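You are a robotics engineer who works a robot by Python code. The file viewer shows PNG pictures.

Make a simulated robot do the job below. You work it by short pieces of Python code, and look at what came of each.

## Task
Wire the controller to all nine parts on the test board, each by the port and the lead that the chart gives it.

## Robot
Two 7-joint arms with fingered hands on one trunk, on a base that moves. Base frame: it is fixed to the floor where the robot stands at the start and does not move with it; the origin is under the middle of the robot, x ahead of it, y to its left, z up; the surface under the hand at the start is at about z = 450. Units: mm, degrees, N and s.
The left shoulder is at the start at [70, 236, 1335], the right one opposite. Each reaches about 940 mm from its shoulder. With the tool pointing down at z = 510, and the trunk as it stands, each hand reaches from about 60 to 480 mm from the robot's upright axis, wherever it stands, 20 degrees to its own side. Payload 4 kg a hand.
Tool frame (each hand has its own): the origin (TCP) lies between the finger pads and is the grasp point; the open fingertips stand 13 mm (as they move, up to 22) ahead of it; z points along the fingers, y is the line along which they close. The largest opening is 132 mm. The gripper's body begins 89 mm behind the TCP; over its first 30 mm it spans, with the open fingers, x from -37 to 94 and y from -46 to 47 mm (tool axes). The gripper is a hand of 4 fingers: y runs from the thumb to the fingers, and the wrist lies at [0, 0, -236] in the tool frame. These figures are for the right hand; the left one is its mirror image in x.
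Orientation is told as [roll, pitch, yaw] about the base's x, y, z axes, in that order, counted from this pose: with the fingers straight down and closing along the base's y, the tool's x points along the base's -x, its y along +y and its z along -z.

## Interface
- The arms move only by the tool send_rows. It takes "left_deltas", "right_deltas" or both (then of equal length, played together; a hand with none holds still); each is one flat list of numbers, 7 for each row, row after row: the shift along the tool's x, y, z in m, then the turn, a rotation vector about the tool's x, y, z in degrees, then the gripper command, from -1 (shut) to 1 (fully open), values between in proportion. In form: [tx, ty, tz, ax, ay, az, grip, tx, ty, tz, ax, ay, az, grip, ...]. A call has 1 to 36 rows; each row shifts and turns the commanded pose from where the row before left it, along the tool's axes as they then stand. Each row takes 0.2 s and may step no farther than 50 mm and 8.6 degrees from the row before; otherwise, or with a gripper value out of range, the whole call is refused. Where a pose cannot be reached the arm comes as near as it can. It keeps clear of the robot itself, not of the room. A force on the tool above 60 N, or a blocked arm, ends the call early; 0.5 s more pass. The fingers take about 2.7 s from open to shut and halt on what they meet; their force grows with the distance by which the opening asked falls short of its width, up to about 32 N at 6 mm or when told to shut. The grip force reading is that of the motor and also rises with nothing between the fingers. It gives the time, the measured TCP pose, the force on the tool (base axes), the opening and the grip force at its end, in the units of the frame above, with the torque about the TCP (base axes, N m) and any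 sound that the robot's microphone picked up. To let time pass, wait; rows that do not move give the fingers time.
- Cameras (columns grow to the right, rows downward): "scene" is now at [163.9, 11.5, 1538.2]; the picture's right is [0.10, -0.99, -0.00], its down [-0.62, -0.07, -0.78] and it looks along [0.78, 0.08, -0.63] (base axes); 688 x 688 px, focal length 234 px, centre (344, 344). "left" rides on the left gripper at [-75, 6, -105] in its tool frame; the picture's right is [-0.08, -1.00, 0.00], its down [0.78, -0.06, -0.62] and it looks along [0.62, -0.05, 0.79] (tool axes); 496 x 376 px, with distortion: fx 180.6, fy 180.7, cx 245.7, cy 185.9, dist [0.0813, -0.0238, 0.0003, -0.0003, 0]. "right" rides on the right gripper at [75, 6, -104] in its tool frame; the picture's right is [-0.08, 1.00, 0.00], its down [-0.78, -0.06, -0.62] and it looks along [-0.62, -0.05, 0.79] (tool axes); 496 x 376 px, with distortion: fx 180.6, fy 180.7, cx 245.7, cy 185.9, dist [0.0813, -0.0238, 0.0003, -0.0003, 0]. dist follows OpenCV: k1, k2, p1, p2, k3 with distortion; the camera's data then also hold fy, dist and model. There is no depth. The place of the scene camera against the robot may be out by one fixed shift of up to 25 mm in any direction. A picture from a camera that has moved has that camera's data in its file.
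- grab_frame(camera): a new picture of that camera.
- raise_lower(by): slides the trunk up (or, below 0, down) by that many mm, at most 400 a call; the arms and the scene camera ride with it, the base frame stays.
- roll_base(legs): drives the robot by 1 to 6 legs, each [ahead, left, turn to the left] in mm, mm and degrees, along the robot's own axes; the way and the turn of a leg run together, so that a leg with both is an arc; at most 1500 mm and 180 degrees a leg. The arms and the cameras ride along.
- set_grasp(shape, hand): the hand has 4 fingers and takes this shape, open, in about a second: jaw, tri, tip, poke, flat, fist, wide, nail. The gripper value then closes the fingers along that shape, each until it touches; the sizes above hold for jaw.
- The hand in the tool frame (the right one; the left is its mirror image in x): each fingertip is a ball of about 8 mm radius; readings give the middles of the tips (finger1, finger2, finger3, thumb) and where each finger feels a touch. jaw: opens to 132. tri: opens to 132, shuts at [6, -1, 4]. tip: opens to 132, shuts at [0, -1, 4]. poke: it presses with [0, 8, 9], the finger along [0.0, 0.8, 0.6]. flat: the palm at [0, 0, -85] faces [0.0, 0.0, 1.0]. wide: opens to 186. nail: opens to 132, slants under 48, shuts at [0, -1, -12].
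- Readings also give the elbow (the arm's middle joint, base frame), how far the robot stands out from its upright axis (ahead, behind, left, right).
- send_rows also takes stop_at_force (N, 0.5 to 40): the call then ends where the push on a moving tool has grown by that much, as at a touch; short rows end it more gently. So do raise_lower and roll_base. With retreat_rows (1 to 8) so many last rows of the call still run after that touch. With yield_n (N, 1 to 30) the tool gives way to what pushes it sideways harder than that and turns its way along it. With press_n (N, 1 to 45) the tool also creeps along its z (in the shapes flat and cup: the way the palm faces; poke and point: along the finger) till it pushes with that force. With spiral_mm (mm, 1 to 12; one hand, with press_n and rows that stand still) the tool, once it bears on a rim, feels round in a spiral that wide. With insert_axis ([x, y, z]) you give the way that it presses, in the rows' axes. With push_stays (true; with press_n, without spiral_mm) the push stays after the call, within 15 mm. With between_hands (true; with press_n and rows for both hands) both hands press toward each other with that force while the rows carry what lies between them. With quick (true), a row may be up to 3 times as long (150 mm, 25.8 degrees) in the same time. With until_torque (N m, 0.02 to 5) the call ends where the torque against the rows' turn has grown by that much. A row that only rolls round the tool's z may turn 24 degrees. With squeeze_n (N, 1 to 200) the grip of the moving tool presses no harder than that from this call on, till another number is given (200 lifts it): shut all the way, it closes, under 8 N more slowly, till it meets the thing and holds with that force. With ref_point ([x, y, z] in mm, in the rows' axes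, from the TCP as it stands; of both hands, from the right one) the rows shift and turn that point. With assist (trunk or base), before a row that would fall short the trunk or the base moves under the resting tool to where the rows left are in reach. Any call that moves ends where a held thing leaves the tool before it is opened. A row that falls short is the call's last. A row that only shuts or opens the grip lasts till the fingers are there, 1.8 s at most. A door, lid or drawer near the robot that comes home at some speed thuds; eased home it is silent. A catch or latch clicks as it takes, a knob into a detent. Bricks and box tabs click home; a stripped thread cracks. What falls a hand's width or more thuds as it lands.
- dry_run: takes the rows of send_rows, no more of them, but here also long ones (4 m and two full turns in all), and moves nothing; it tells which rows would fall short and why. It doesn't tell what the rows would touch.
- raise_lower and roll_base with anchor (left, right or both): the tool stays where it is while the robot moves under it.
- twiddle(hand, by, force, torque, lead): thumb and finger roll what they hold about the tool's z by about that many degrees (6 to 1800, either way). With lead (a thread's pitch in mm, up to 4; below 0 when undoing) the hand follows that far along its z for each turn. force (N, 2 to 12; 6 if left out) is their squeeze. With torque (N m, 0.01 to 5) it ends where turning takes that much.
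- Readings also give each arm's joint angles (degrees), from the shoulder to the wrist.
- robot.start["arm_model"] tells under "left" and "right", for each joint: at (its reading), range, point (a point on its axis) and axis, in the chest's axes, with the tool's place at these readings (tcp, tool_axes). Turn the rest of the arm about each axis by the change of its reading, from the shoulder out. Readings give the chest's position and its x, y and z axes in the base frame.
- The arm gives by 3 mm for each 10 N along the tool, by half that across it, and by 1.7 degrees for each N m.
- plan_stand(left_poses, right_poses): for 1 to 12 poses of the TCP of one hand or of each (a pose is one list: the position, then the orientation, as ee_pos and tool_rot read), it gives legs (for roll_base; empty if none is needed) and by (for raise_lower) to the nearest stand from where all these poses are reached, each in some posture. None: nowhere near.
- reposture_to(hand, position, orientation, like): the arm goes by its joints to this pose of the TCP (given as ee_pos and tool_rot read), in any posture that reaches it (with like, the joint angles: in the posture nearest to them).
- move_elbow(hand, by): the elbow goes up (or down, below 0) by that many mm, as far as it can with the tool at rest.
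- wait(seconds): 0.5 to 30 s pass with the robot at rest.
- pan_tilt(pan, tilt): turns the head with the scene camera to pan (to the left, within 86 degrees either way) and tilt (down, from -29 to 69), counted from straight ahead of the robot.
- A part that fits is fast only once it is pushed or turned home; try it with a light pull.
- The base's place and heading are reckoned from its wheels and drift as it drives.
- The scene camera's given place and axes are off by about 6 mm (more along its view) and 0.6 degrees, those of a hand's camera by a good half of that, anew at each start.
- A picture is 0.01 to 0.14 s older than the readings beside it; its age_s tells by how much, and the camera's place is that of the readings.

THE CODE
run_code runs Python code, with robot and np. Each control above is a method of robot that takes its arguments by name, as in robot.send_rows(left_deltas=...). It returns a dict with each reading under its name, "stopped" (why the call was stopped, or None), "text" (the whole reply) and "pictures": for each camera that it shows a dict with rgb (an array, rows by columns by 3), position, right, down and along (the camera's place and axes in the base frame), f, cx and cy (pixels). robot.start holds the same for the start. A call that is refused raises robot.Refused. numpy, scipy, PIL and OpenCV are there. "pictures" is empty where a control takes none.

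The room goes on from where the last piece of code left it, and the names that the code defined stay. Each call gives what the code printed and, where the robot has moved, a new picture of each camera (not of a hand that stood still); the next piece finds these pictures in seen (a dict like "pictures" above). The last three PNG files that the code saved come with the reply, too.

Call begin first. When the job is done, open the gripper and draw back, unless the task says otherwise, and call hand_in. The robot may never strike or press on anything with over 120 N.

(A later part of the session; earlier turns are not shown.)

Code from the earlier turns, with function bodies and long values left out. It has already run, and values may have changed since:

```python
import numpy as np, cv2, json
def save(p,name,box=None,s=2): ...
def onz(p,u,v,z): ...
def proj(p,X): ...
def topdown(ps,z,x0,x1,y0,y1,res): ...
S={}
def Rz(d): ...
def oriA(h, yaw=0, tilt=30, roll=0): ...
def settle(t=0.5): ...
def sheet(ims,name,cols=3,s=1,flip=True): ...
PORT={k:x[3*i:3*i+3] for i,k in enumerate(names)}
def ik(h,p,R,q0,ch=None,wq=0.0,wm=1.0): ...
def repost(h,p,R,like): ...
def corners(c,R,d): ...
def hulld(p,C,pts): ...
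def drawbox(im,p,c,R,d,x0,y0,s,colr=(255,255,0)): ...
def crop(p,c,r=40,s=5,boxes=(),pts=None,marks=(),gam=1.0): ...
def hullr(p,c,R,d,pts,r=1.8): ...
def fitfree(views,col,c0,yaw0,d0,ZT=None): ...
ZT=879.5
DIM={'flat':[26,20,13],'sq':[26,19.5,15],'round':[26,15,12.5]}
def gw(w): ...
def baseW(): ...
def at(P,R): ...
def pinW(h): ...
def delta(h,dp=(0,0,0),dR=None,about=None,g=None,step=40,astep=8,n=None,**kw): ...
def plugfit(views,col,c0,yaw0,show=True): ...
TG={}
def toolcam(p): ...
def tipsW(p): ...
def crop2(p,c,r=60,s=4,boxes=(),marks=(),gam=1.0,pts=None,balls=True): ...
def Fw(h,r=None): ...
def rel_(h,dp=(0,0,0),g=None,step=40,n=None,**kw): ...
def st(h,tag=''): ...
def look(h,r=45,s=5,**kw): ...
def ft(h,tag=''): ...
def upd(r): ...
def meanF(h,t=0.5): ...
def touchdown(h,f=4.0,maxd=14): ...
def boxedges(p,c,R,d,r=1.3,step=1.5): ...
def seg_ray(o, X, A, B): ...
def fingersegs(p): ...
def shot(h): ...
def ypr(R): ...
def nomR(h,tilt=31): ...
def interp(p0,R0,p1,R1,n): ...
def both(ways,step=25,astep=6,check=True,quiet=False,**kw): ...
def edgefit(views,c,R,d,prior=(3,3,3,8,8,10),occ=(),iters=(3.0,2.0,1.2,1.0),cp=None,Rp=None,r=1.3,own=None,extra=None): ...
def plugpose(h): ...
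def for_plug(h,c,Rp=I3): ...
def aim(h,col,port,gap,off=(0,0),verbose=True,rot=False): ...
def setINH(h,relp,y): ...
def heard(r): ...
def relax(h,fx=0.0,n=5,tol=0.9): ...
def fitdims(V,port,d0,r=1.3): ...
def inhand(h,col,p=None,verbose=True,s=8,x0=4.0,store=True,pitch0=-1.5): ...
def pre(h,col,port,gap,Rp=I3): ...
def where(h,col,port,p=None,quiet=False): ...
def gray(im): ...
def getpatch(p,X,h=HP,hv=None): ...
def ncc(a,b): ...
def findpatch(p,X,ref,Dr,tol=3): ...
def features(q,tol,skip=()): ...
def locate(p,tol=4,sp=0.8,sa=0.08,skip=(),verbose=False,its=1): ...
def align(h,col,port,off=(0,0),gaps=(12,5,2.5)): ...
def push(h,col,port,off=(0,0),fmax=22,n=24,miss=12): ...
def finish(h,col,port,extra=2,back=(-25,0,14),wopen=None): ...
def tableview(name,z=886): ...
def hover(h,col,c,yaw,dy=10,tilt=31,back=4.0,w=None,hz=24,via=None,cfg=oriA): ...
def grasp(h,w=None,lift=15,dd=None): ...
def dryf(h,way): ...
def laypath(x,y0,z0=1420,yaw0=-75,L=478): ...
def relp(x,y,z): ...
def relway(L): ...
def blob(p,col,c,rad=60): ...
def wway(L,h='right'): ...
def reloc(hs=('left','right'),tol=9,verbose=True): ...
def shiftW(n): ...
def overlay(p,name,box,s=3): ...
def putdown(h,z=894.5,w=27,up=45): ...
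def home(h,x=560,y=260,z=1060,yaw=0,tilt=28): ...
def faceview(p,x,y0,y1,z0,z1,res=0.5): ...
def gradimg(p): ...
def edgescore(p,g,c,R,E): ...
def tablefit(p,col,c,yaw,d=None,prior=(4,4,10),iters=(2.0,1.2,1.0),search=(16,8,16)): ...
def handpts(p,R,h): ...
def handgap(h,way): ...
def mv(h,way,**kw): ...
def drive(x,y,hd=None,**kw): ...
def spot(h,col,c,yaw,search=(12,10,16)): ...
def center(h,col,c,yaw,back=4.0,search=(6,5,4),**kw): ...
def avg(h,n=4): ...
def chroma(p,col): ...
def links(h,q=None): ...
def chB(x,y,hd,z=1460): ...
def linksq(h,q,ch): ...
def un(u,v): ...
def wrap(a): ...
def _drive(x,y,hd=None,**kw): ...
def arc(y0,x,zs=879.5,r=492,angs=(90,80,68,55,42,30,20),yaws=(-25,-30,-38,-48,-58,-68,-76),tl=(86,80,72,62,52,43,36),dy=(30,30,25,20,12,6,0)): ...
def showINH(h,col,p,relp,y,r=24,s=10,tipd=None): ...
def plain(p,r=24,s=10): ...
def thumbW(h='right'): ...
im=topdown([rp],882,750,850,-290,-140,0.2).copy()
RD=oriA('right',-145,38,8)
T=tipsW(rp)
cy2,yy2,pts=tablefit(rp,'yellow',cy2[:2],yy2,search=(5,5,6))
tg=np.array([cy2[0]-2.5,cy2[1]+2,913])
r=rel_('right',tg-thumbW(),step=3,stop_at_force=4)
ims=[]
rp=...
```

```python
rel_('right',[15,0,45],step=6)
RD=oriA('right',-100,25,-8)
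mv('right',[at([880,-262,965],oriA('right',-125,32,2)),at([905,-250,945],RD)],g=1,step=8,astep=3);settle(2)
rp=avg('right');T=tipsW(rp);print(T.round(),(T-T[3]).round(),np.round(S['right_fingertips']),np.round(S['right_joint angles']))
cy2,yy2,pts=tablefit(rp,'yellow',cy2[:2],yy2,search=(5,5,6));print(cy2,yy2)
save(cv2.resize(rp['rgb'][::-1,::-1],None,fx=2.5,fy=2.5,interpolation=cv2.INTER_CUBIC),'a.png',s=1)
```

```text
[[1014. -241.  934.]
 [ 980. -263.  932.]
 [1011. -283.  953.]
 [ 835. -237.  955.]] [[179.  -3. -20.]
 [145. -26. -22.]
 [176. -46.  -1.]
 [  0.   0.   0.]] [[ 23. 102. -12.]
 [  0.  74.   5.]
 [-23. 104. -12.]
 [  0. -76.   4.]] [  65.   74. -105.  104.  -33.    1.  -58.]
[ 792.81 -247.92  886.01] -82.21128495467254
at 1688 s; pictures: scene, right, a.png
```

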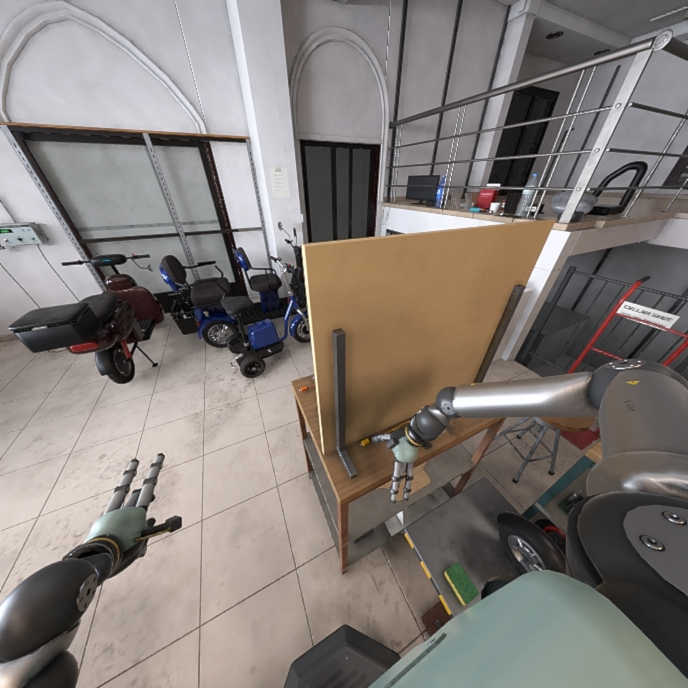

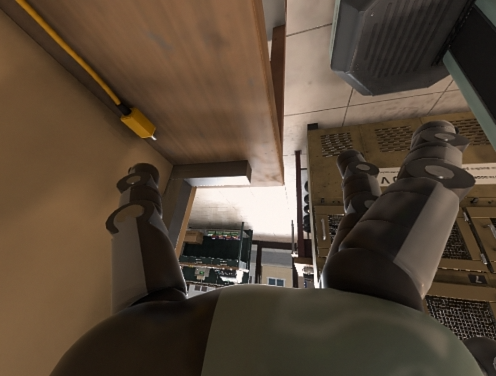

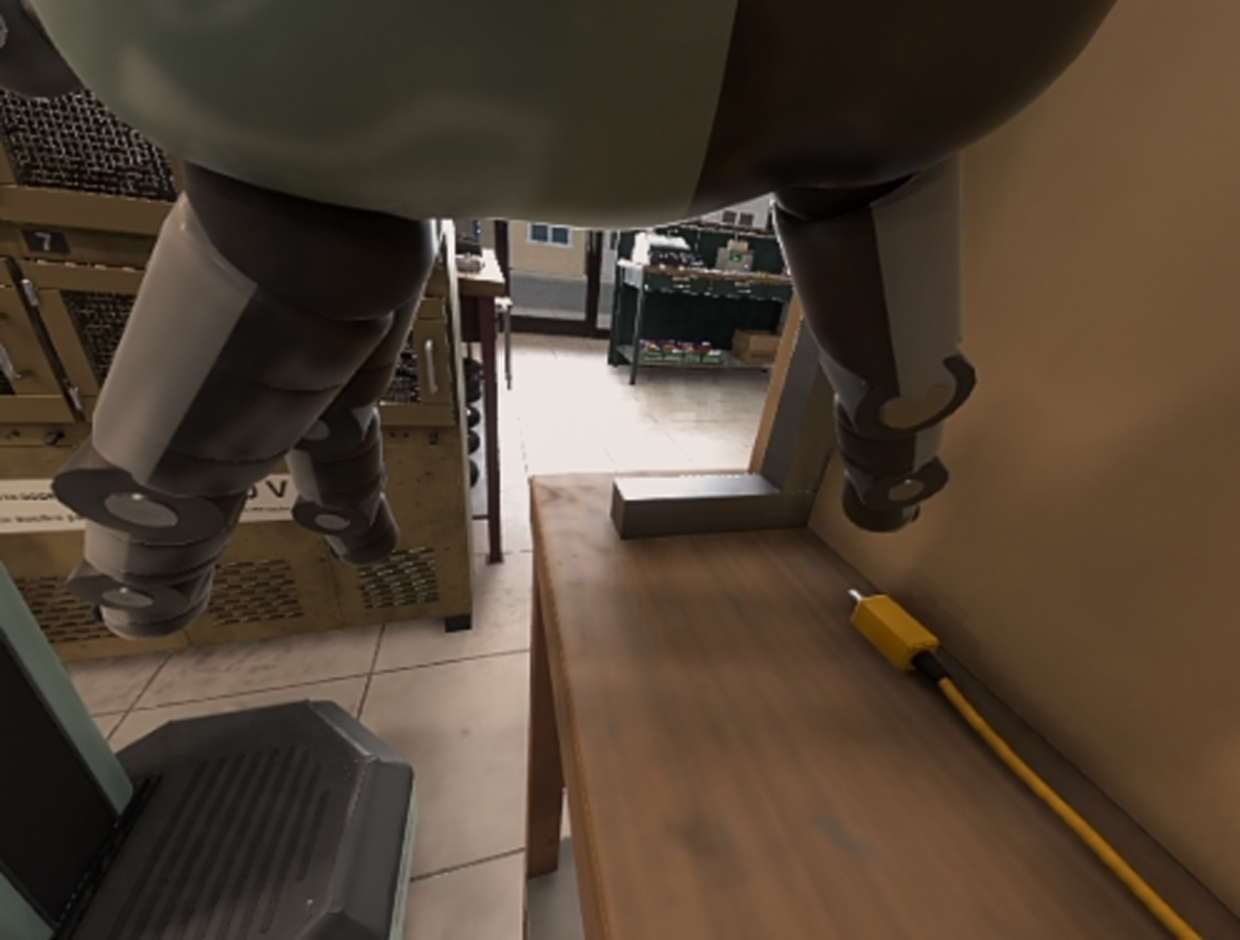

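```python
print('board foot',[onz(rp,*un(*uv),ZT).round(1) for uv in ((808,527),(1200,850))],'edge',[onz(rp,*un(*uv),ZT).round(1) for uv in ((560,650),(600,900))])
rel_('right',np.array([805,-247,925])-thumbW(),step=6);settle()
r=rel_('right',[-30,0,0],step=1.5,stop_at_force=3);settle();print(r['stopped'] and 'stop',thumbW().round(1),meanF('right').round(1),S.get('right_touch'))
rp=shot('right');save(cv2.resize(rp['rgb'][::-1,::-1],None,fx=2.5,fy=2.5,interpolation=cv2.INTER_CUBIC),'a.png',s=1)
```

```text
board foot [array([ 772.2, -330.2,  879.5]), array([ 758.5, -170.4,  879.5])] edge [array([ 924.2, -262.1,  879.5]), array([ 923. , -191.5,  879.5])]
stop [ 782.2 -246.4  923.7] [ 2.1 -0.7 -0.3] [None, None, None, [-6.3, -83.9, 11.0]]
at 1696 s; pictures: scene, right, a.png
```

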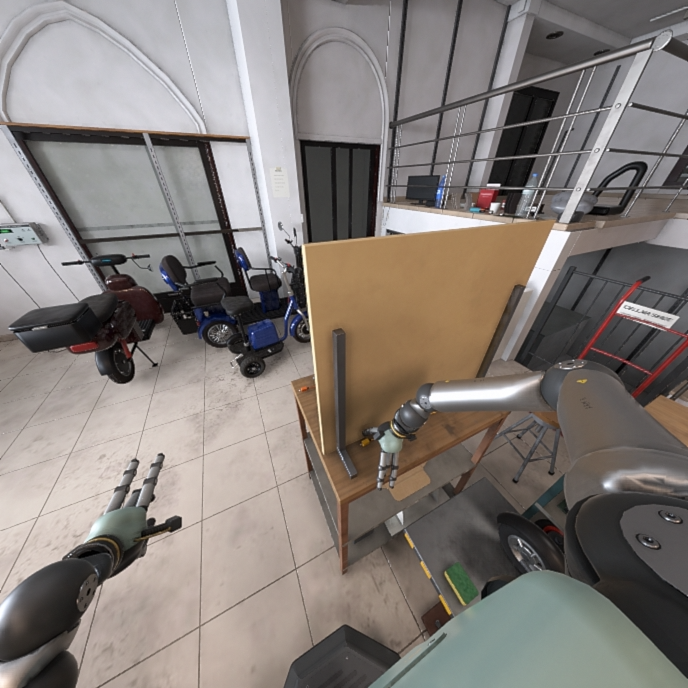

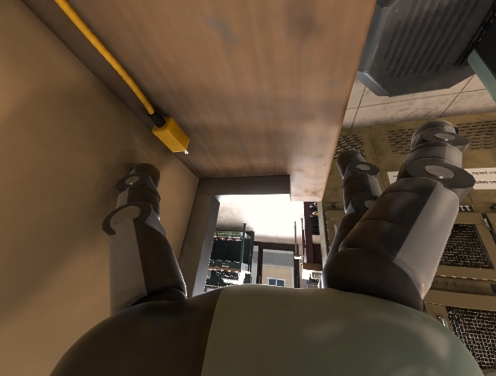

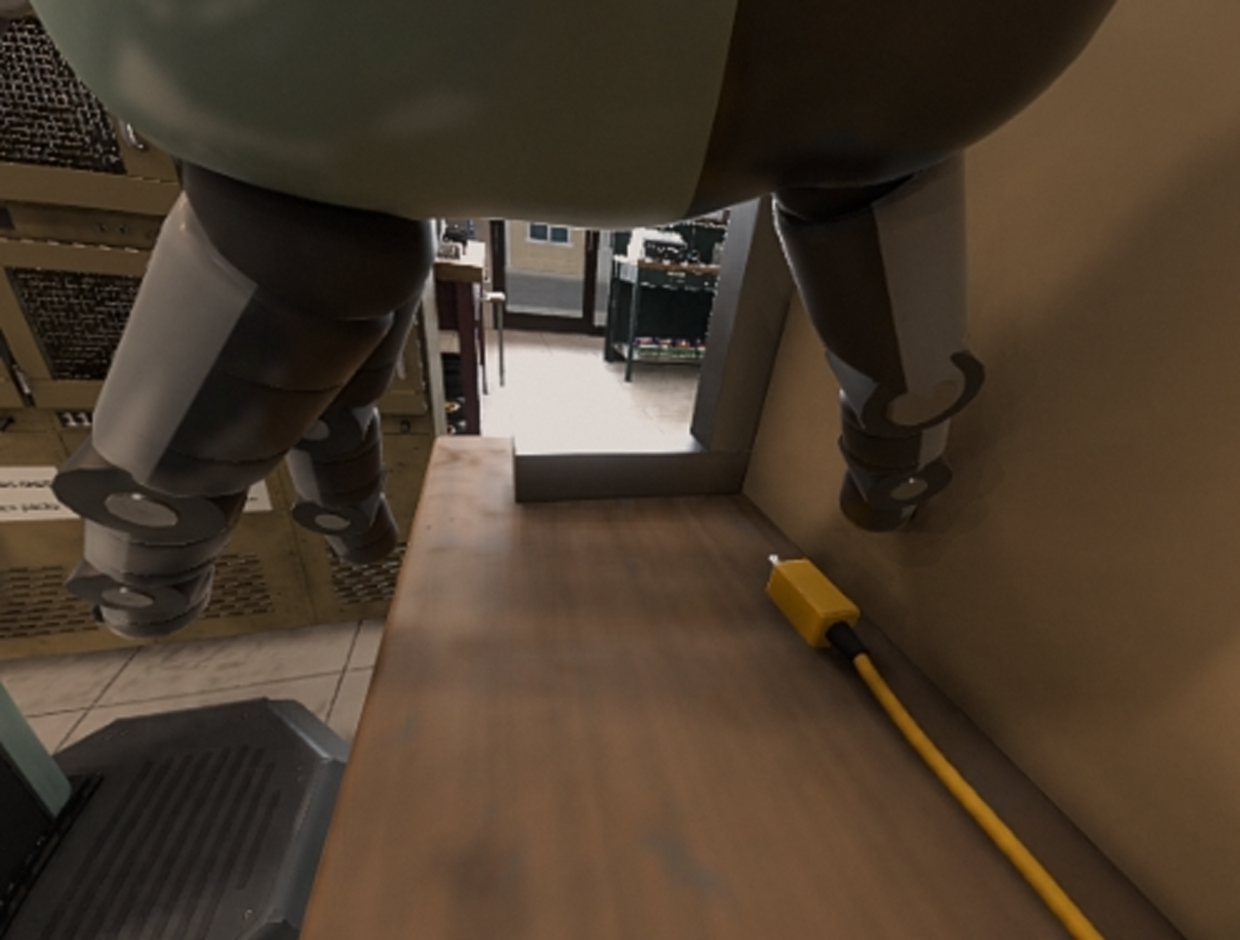

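```python
T0=thumbW();rel_('right',[6,0,0],step=3)
RD=oriA('right',-102,25,-3);th=np.array(S['right_fingertips'][3],float)
mv('right',(T0+[6,0,0]-RD@th,RD),step=5,astep=2);settle()
r=rel_('right',[-12,0,0],step=1.0,stop_at_force=3);settle();print(r['stopped'] and 'stop',thumbW().round(1),meanF('right').round(1),S.get('right_touch'))
rel_('right',[1.2,0,-12],step=3);F=meanF('right');print(thumbW().round(1),F.round(1))
for i in range(12):
    rel_('right',[0,0,-1.3]);F=meanF('right');print(thumbW().round(1),F.round(1),S.get('right_touch'))
    if F[2]>2.5: break
ims=[crop(shot('right'),thumbW()-[0,0,15],r=45,s=5,gam=.6)]
for i in range(2):
    rel_('right',[5,0,-0.4],step=1.5);F=meanF('right');Tb=thumbW();print(Tb.round(1),F.round(1),S.get('right_touch'))
    rp=shot('right');ims.append(crop(rp,Tb-[0,0,15],r=45,s=5,gam=.6))
sheet(ims,'a.png')
```

```text
stop [ 782.4 -248.1  922.8] [ 2.6 -0.8 -0.4] [None, None, None, [-6.2, -84.6, 11.6]]
[ 783.1 -246.1  910.6] [3.7 0.2 1.5]
[ 783.9 -245.8  907.8] [1.9 0.5 0.4] [None, None, None, [-6.1, -86.5, 9.6]]
[ 782.6 -249.3  907.2] [ 1.4 -0.1  0.2] [None, None, None, [-5.8, -84.4, 10.6]]
[ 781.8 -246.4  906.5] [ 0.8 -0.2 -0.3] [None, None, None, [-5.9, -84.9, 9.7]]
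[ 782.1 -247.8  903.8] [2.  0.2 0.9] [None, None, None, [-6.0, -84.3, 11.5]]
[ 782.5 -247.5  903.1] [1.8 0.2 0.6] [None, None, None, [-6.0, -84.2, 11.0]]
[ 783.7 -247.1  902.3] [ 1.1 -0.2  0.3] [None, None, None, [-6.5, -85.7, 9.7]]
[ 782.4 -246.2  899.4] [0.9 1.  1.7] [None, None, None, [0.0, -77.3, 11.6]]
[ 781.1 -249.1  900.5] [1.1 0.1 2.6] [None, None, None, [0.6, -74.5, 10.0]]
[ 787.1 -246.2  900.3] [-1.7 -0.6  3. ] [None, None, None, [4.2, -71.6, 10.4]]
[ 793.  -246.   901.4] [-2.  -0.3  4.3] [None, None, None, [4.5, -71.2, 10.1]]
at 1716 s; pictures: scene, right, a.png
```

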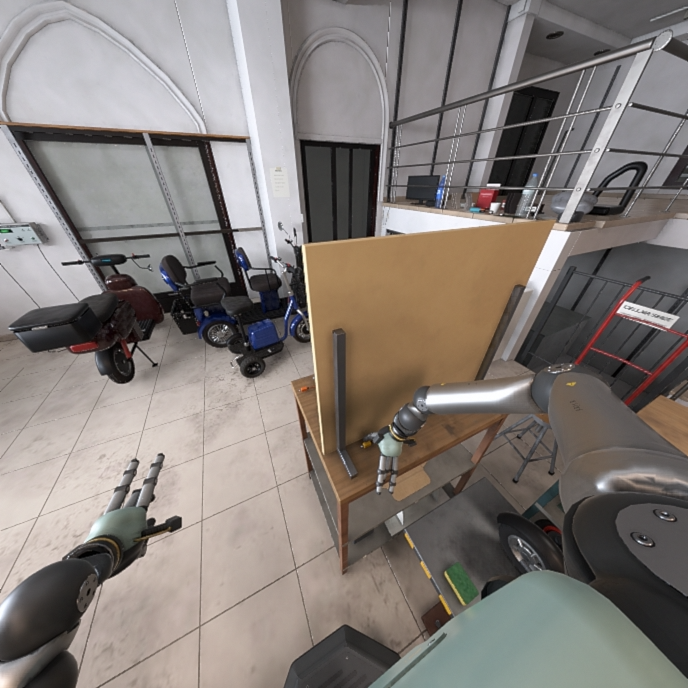

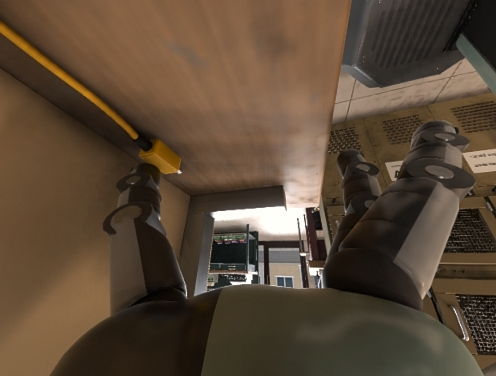

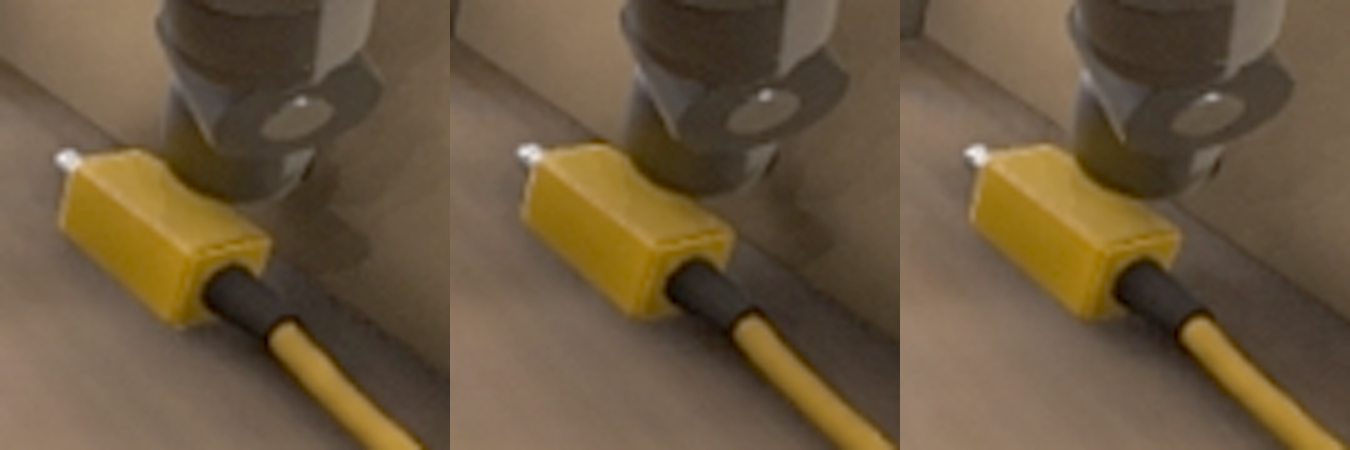

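```python
ims=[];F=meanF('right')
for i in range(6):
    dz=np.clip((F[2]-3.3)*0.3,-0.6,0.6)
    rel_('right',[11,1,dz],step=2);F=meanF('right');Tb=thumbW();print(Tb.round(1),F.round(1),S.get('right_touch'))
    rp=shot('right');ims.append(crop(rp,Tb-[0,0,15],r=45,s=4,gam=.6))
    if F[2]<0.8 and i>0: break
rel_('right',[0,0,25],step=5);settle()
rp=shot('right');cy2,yy2,pts=tablefit(rp,'yellow',Tb[:2]+[10,0],-80,search=(14,12,25));print(cy2,yy2)
ims.append(crop(rp,cy2,r=45,s=4,gam=.6,boxes=[(cy2,Rz(yy2),DIM['round'])]))
sheet(ims,'a.png',cols=4)
```

```text
[ 803.6 -245.2  901.3] [-1.  -0.3  2.7] [None, None, None, [4.6, -70.0, 10.4]]
[ 816.  -243.5  901.5] [-1.1 -0.6  3.6] [None, None, None, [3.9, -70.9, 10.3]]
[ 825.8 -243.3  900.9] [-0.8  0.1  3.1] [None, None, None, [4.4, -72.7, 9.9]]
[ 836.1 -243.3  901.3] [-2.1 -0.2  3.7] [None, None, None, [3.7, -70.7, 9.3]]
[ 849.8 -243.1  902. ] [-1.6 -0.1  3.7] [None, None, None, [4.5, -69.5, 10.1]]
[ 859.1 -241.   901.5] [-0.  -0.2  1.1] [None, None, None, [5.3, -70.5, 10.1]]
[ 871.86 -239.49  886.01] -71.45916981753751
at 1731 s; pictures: scene, right, a.png
```

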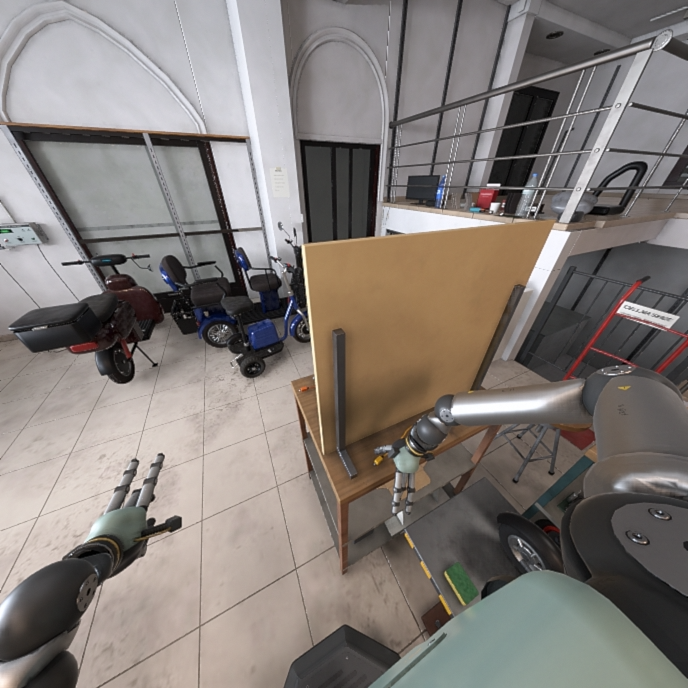

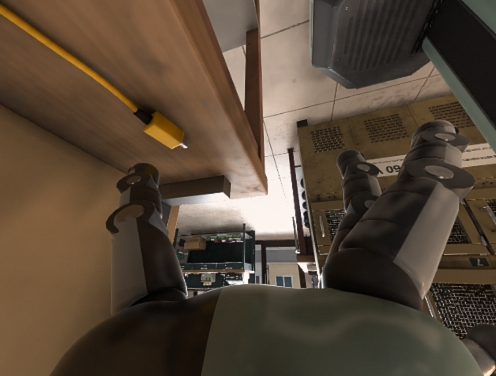

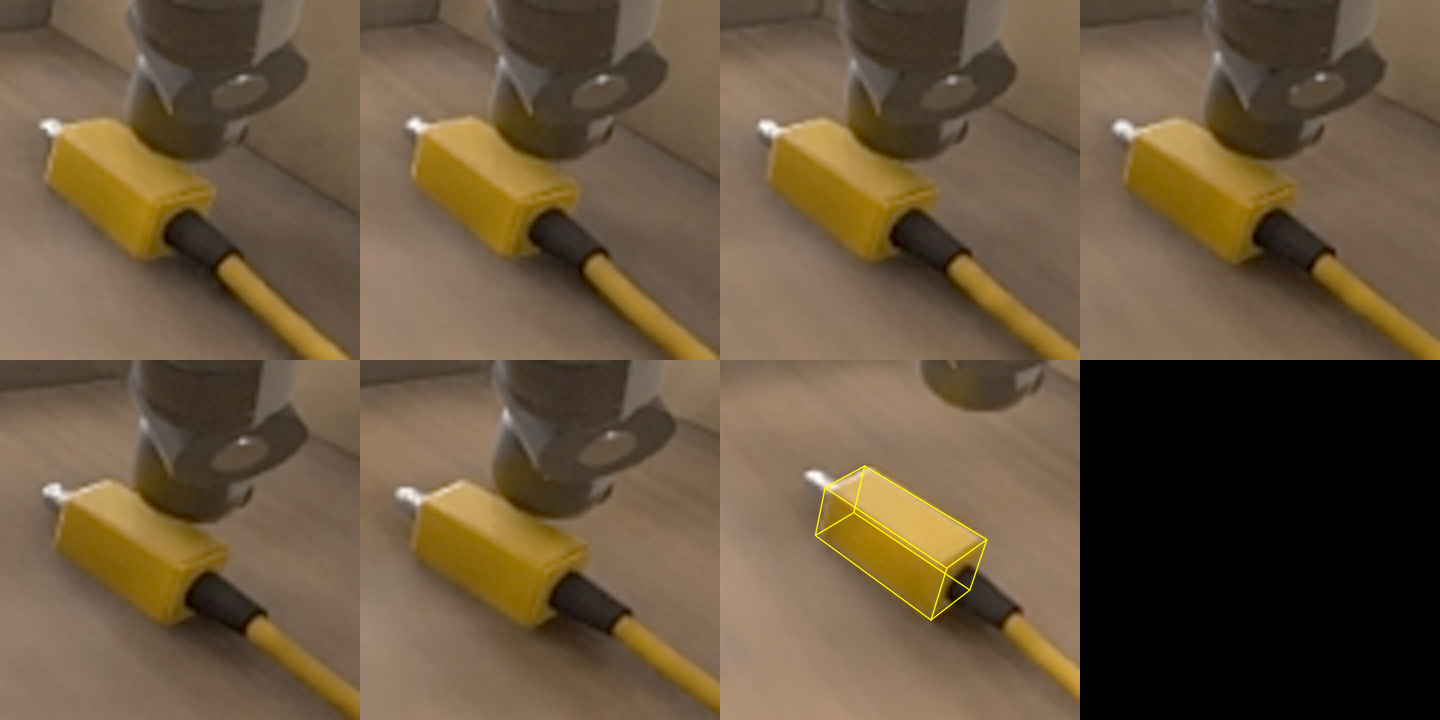

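```python
R=oriA('right',-76,28,-2);P=np.array([cy2[0],cy2[1],ZT+36])-Rz(yy2)@[4,0,0]
p,_=at(P,R);q,e,m=ik('right',p,R,S['right_joint angles'],wq=0.005);print(q.round(),e,m,links('right',q)[[3,4,5,6]].round().tolist())
rel_('right',[0,0,15],g=gw(22),step=5);settle(2)
mv('right',[at(P+[20,0,15],R),at(P,R)],step=6,astep=3);settle()
print(links('right')[[3,4,5,6]].round().tolist(),Fw('right').round(1))
im=center('right','yellow',cy2,yy2,3);sheet([im],'a.png')
```

```text
[  71.   55. -111.   73.  -46.   27.  -82.] 0.0006009042228638431 35.92407637316067 [[1075.0, -71.0, 1379.0], [858.0, -121.0, 1206.0], [852.0, -124.0, 1128.0], [856.0, -149.0, 1079.0]]
[[1082.0, -67.0, 1376.0], [861.0, -121.0, 1209.0], [856.0, -127.0, 1131.0], [861.0, -152.0, 1082.0]] [ 0.4  0.2 -0.3]
right yellow plug [ 871.1 -240.6  886. ] -76.2 corr [-3.1 -0.6  0. ] pin z 916.2
at 1738 s; pictures: scene, right, a.png
```

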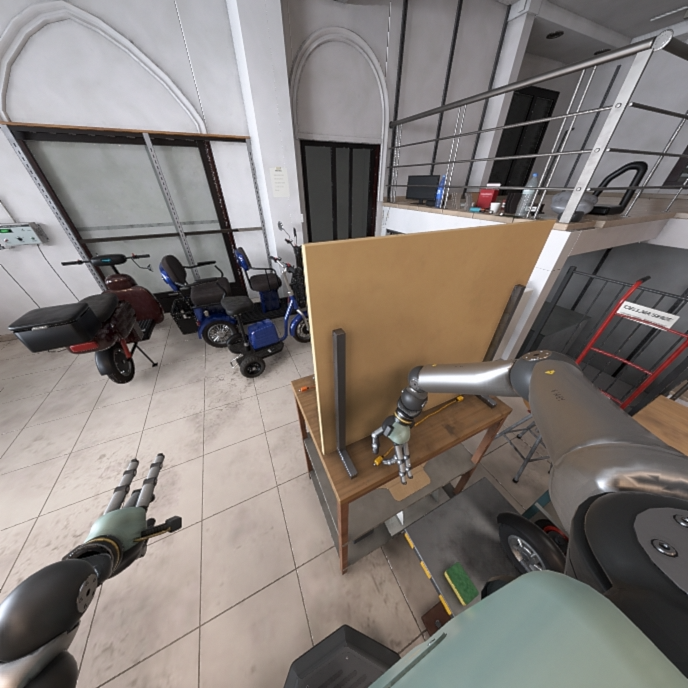

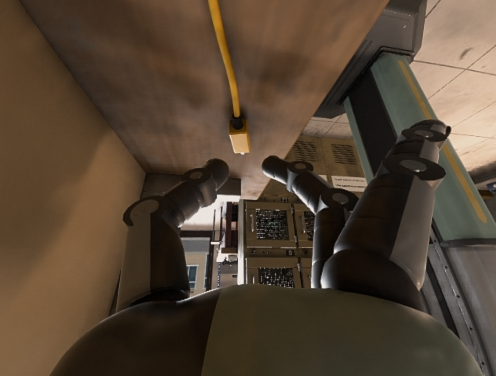

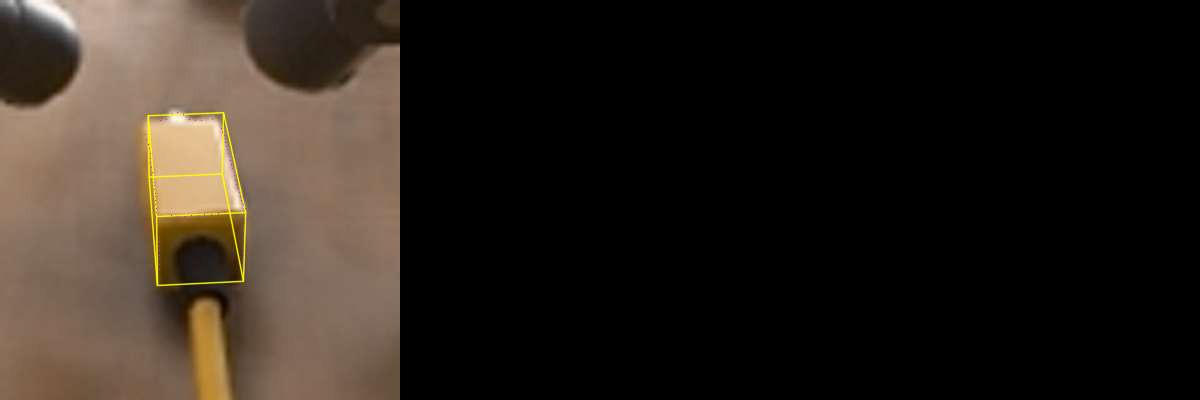

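```python
a=grasp('right',lift=14,dd=TG['right']['dd']+[0.8,0,0])
print(links('right')[[3,4,5,7]].round().tolist())
o,im=inhand('right','yellow',x0=3)
sheet(a+[im],'a.png',cols=3)
```

```text
right down: F [0.8 0.4 4.5] pin [ 869.2 -236.9  891.3] [ 869.6 -236.4  891.7] touch [None, [5.3, 19.6, 13.3], None, None]
held w 12.0 gf 14.1 [False, True, False, True]
[[1076.0, -74.0, 1368.0], [857.0, -121.0, 1196.0], [852.0, -125.0, 1118.0], [873.0, -234.0, 909.0]]
right in hand [ 2.3  2.3 -3.  -1.4 -1.6 -0.4]
at 1750 s; pictures: scene, right, a.png
```

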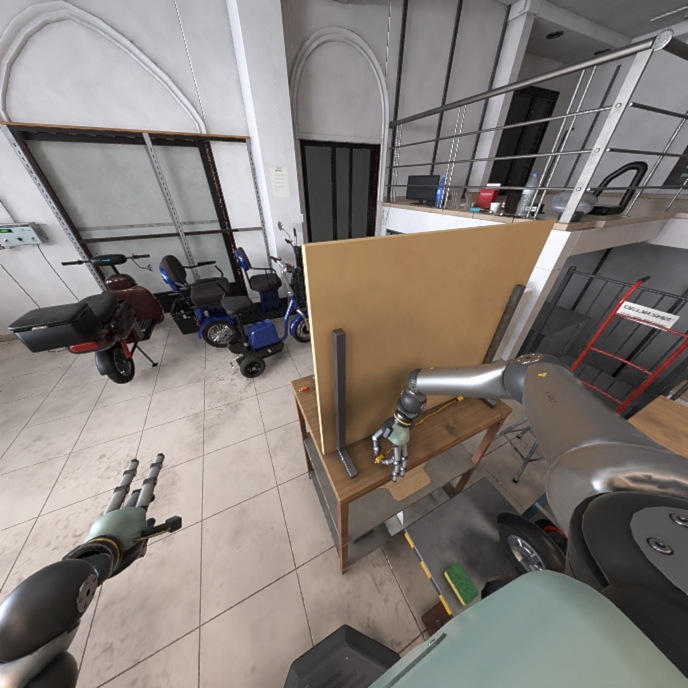

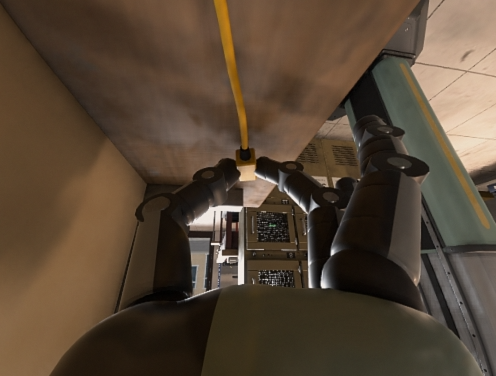

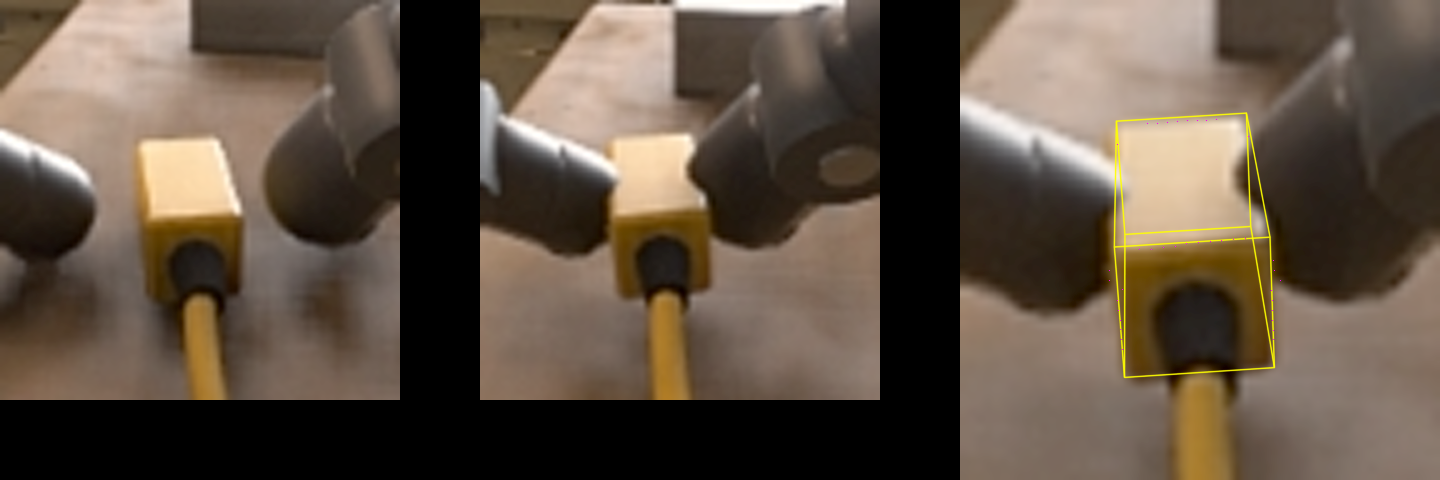

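```python
okp=True
for P,yw,tl,ro,st in (([872,-228,965],-86,30,-1,12),([874,-215,1060],-93,42,0,14),([880,-200,1170],-98,55,0,14),([882,-190,1280],-103,68,0,12),([882,-160,1350],-107,76,0,6),([885,-150,1415],-112,82,0,6)):
    mv('right',at(P,oriA('right',yw,tl,ro)),step=st,astep=3)
    L=links('right');print(np.round(S['right_joint angles']),L[[3,4,5,7]].round().tolist(),S['right_grip_width'],Fw('right').round(1))
    if L[4:7,0].min()<855: okp=False;break
if okp:
    settle(1);s6=shot('scene');save(crop(s6,np.array([880,-120,1150.]),r=110,s=4),'a.png',s=1)
    drive(1560,-620,180);drive(1750,-680,180)
```

```text
[  70.   64. -102.   82.  -51.   24.  -74.] [[1115.0, -39.0, 1396.0], [879.0, -99.0, 1253.0], [869.0, -108.0, 1176.0], [874.0, -227.0, 971.0]] 12.0 [0.4 0.9 0.1]
[ 73.  74. -96.  87. -54.  36. -70.] [[1163.0, -12.0, 1423.0], [904.0, -48.0, 1316.0], [887.0, -57.0, 1240.0], [879.0, -214.0, 1064.0]] 12.0 [-0.4  0.4 -0.9]
[ 76.  84. -89.  90. -57.  50. -66.] [[1214.0, 5.0, 1445.0], [940.0, -0.0, 1382.0], [913.0, -6.0, 1309.0], [886.0, -197.0, 1173.0]] 12.0 [ 0.3  0.2 -0.3]
[ 77.  92. -82.  94. -50.  63. -52.] [[1261.0, 13.0, 1461.0], [981.0, 28.0, 1437.0], [936.0, 25.0, 1372.0], [887.0, -189.0, 1285.0]] 12.0 [ 0.4 -0.5  0. ]
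[ 88.  96. -88.  92. -47.  70. -45.] [[1285.0, 14.0, 1463.0], [1007.0, 62.0, 1466.0], [953.0, 65.0, 1410.0], [886.0, -154.0, 1352.0]] 12.0 [-0.2 -0.2 -0.6]
[ 98. 102. -92.  97. -34.  70. -26.] [[1325.0, 12.0, 1454.0], [1049.0, 65.0, 1485.0], [980.0, 70.0, 1449.0], [891.0, -147.0, 1416.0]] 12.0 [-1.   0.2 -1.1]
base (array([1559.05, -618.82]), np.float64(-179.14474383308743)) 
base (array([1757.68, -682.72]), np.float64(-178.5447438330874))
at 1772 s; pictures: scene, right, left, a.png
```

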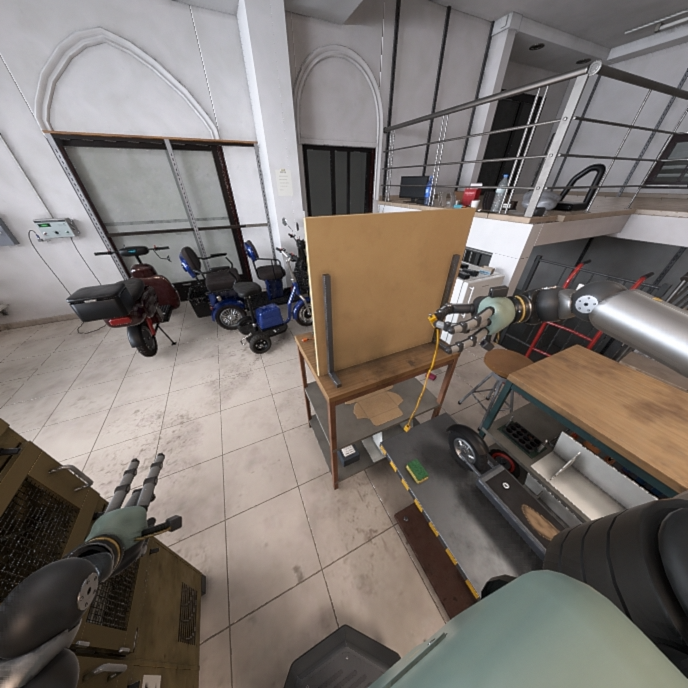

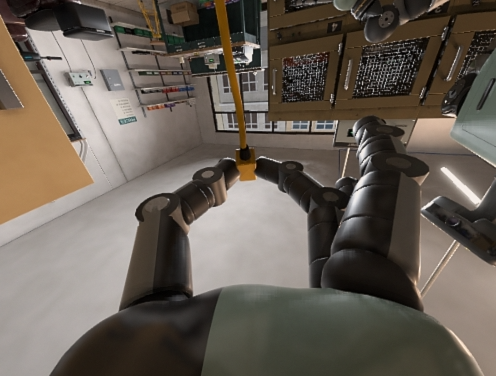

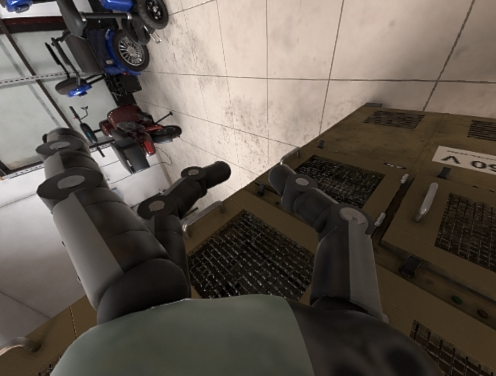

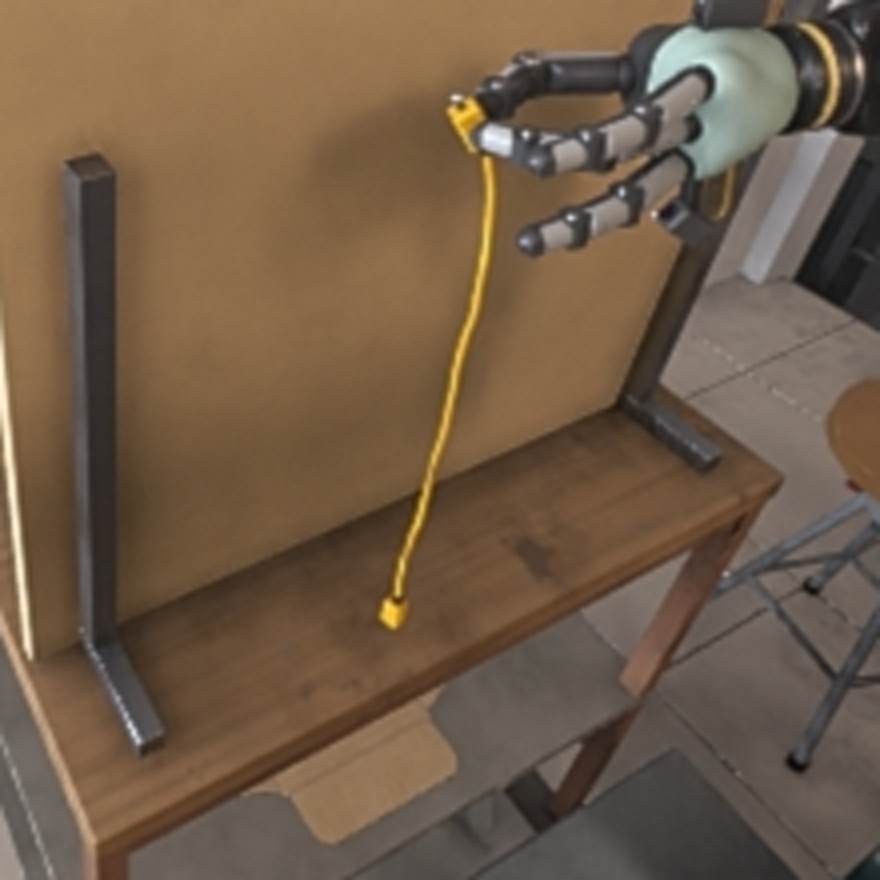

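```python
upd(robot.pan_tilt(pan=0,tilt=35));hd=baseW()[1]
for w in [at(relp(600,-380,1380),oriA('right',hd+40,84)),at(relp(720,-200,1380),oriA('right',hd+5,86)),at(relp(730,-140,1400),oriA('right',hd+3,86))]:
    mv('right',w,step=20,astep=4)
for i in range(2):
    r=upd(robot.move_elbow(hand='right',by=-300));print(r['stopped'],np.round(S['right_joint angles']),S['stands out'],pinW('right'))
assert S['stands out'][3]<325
drive(1650,-780);r=upd(robot.roll_base(legs=[[0,0,float(wrap(180-baseW()[1]))]]));print(baseW(),S['right_grip_width'])
```

```text
right at [1153.5 -316.6 1384.3] err [ 1.5 -0.5  3.9] 0.4 F [ 0.8 -0.2 -0.7] w 11.3 q [ 102.   98. -108.  111.   -4.   26.   -8.]  
None [ 31.  14. -29. 116.  24. -57. -83.] [739.0, 288.0, 299.0, 378.0] [1023.86 -561.67 1398.08]
None [ 27.   5. -22. 116.  23. -55. -94.] [739.0, 288.0, 299.0, 319.0] [1023.98 -562.74 1399.79]
base (array([1650.19, -779.96]), np.float64(-178.9447438330874)) 
(array([1645.42, -776.28]), np.float64(-179.9447438330874)) 11.6
at 1791 s; pictures: scene, right, left
```

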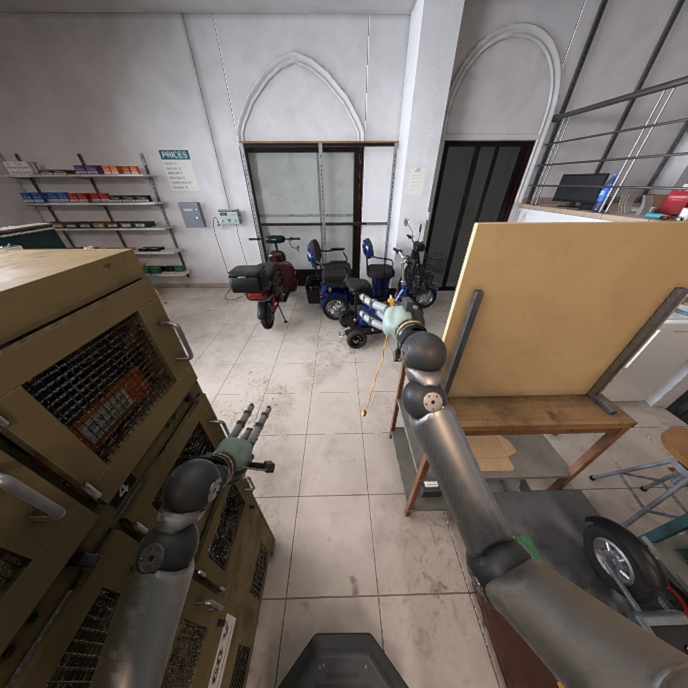

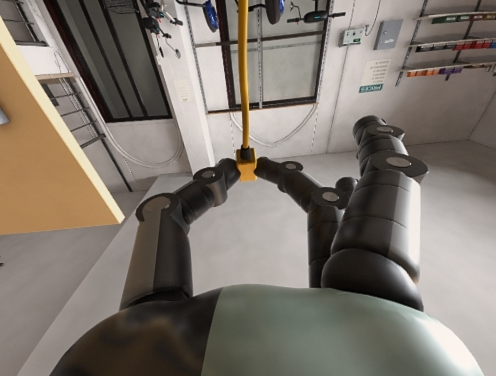

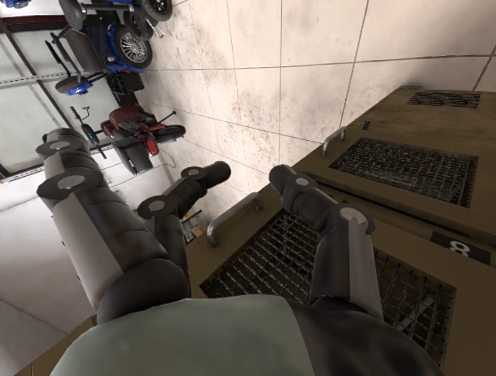

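```python
drive(1250,-785,180);drive(700,-785,180);drive(250,-785,180);drive(-10,-830,180)
r=upd(robot.roll_base(legs=[[0,0,90],[0,0,90]]));print(baseW(),r['stopped'])
drive(-300,-800,0)
mv('right',at(relp(720,-140,1435),oriA('right',0,86)),step=10)
settle(4);print(pinW('right'),np.round(S['right_joint angles']),S['right_grip_width'])
drive(-310,-200,0)
```

```text
base (array([1242.91, -787.87]), np.float64(-179.64474383308743)) 
base (array([ 692.37, -789.29]), np.float64(-179.0447438330874)) 
base (array([ 258.08, -788.22]), np.float64(-178.9447438330874)) 
base (array([ -13.02, -830.82]), np.float64(-179.14474383308743)) 
(array([ -13.71, -832.77]), np.float64(3.055256166912585)) None
base (array([-304.11, -794.98]), np.float64(-0.3447438330874206)) 
[ 415.75 -938.5  1436.67] [  34.    6.  -28.  116.   38.  -61. -101.] 11.6
base (array([-314.13, -194.7 ]), np.float64(-0.5447438330874093))
at 1829 s; pictures: scene, right, left
```

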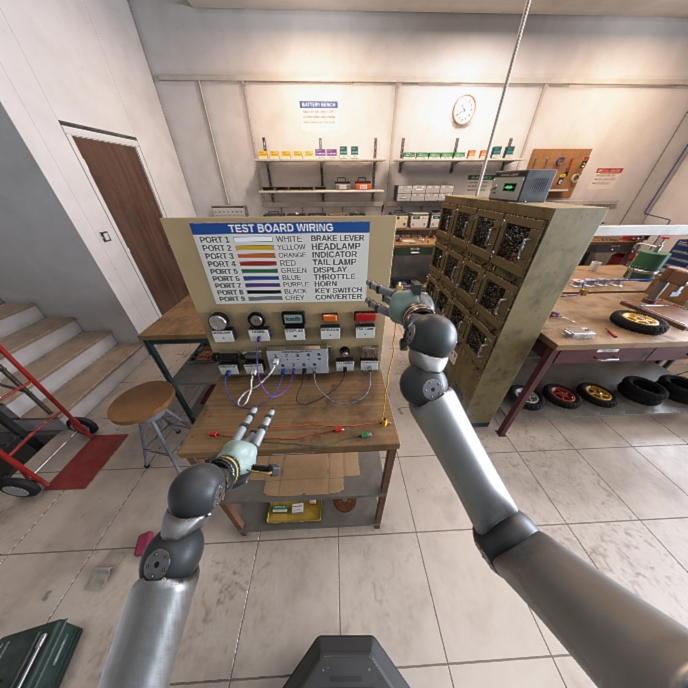

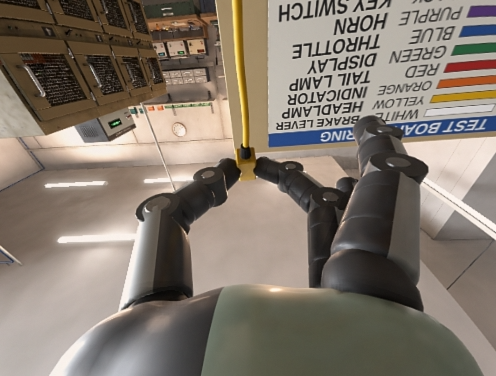

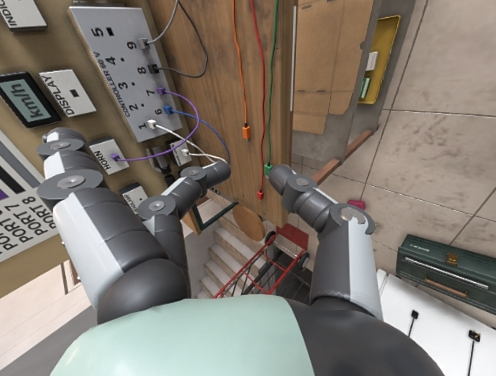

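```python
p,R=at(relp(580,250,1070),oriA('left',0,28));q,e,m=ik('left',p,R,[5,5,-5,120,15,-95,-95],wq=0.01);print(q.round(),e,m)
repost('left',p,R,q);settle(1)
def showports(lp,name='a.png'):
    im=lp['rgb'].copy()
    for k,X in PORT.items():
        u=proj(lp,X)[0];cv2.drawMarker(im,(int(round(u[0])),int(round(u[1]))),(0,255,255),cv2.MARKER_CROSS,5,1)
    save(cv2.resize(im[::-1,::-1],None,fx=2.5,fy=2.5,interpolation=cv2.INTER_CUBIC),name,s=1)
lp=shot('left');showports(lp);sc=shot('scene')
im=sc['rgb'].copy()
for k,X in PORT.items():
    u=proj(sc,X)[0];im[int(round(u[1])),int(round(u[0]))]=(0,255,255)
save(cv2.resize(im[290:400,190:400],None,fx=5,fy=5,interpolation=cv2.INTER_CUBIC),'b.png',s=1)
```

```text
[   8.    5.   -7.  114.   30.  -94. -111.] 0.01060404122805297 20.93579633248467
left repost None [ 266.7   49.5 1079.5] [   8.    5.   -7.  115.   26.  -95. -108.]
at 1836 s; pictures: scene, left, a.png, b.png
```

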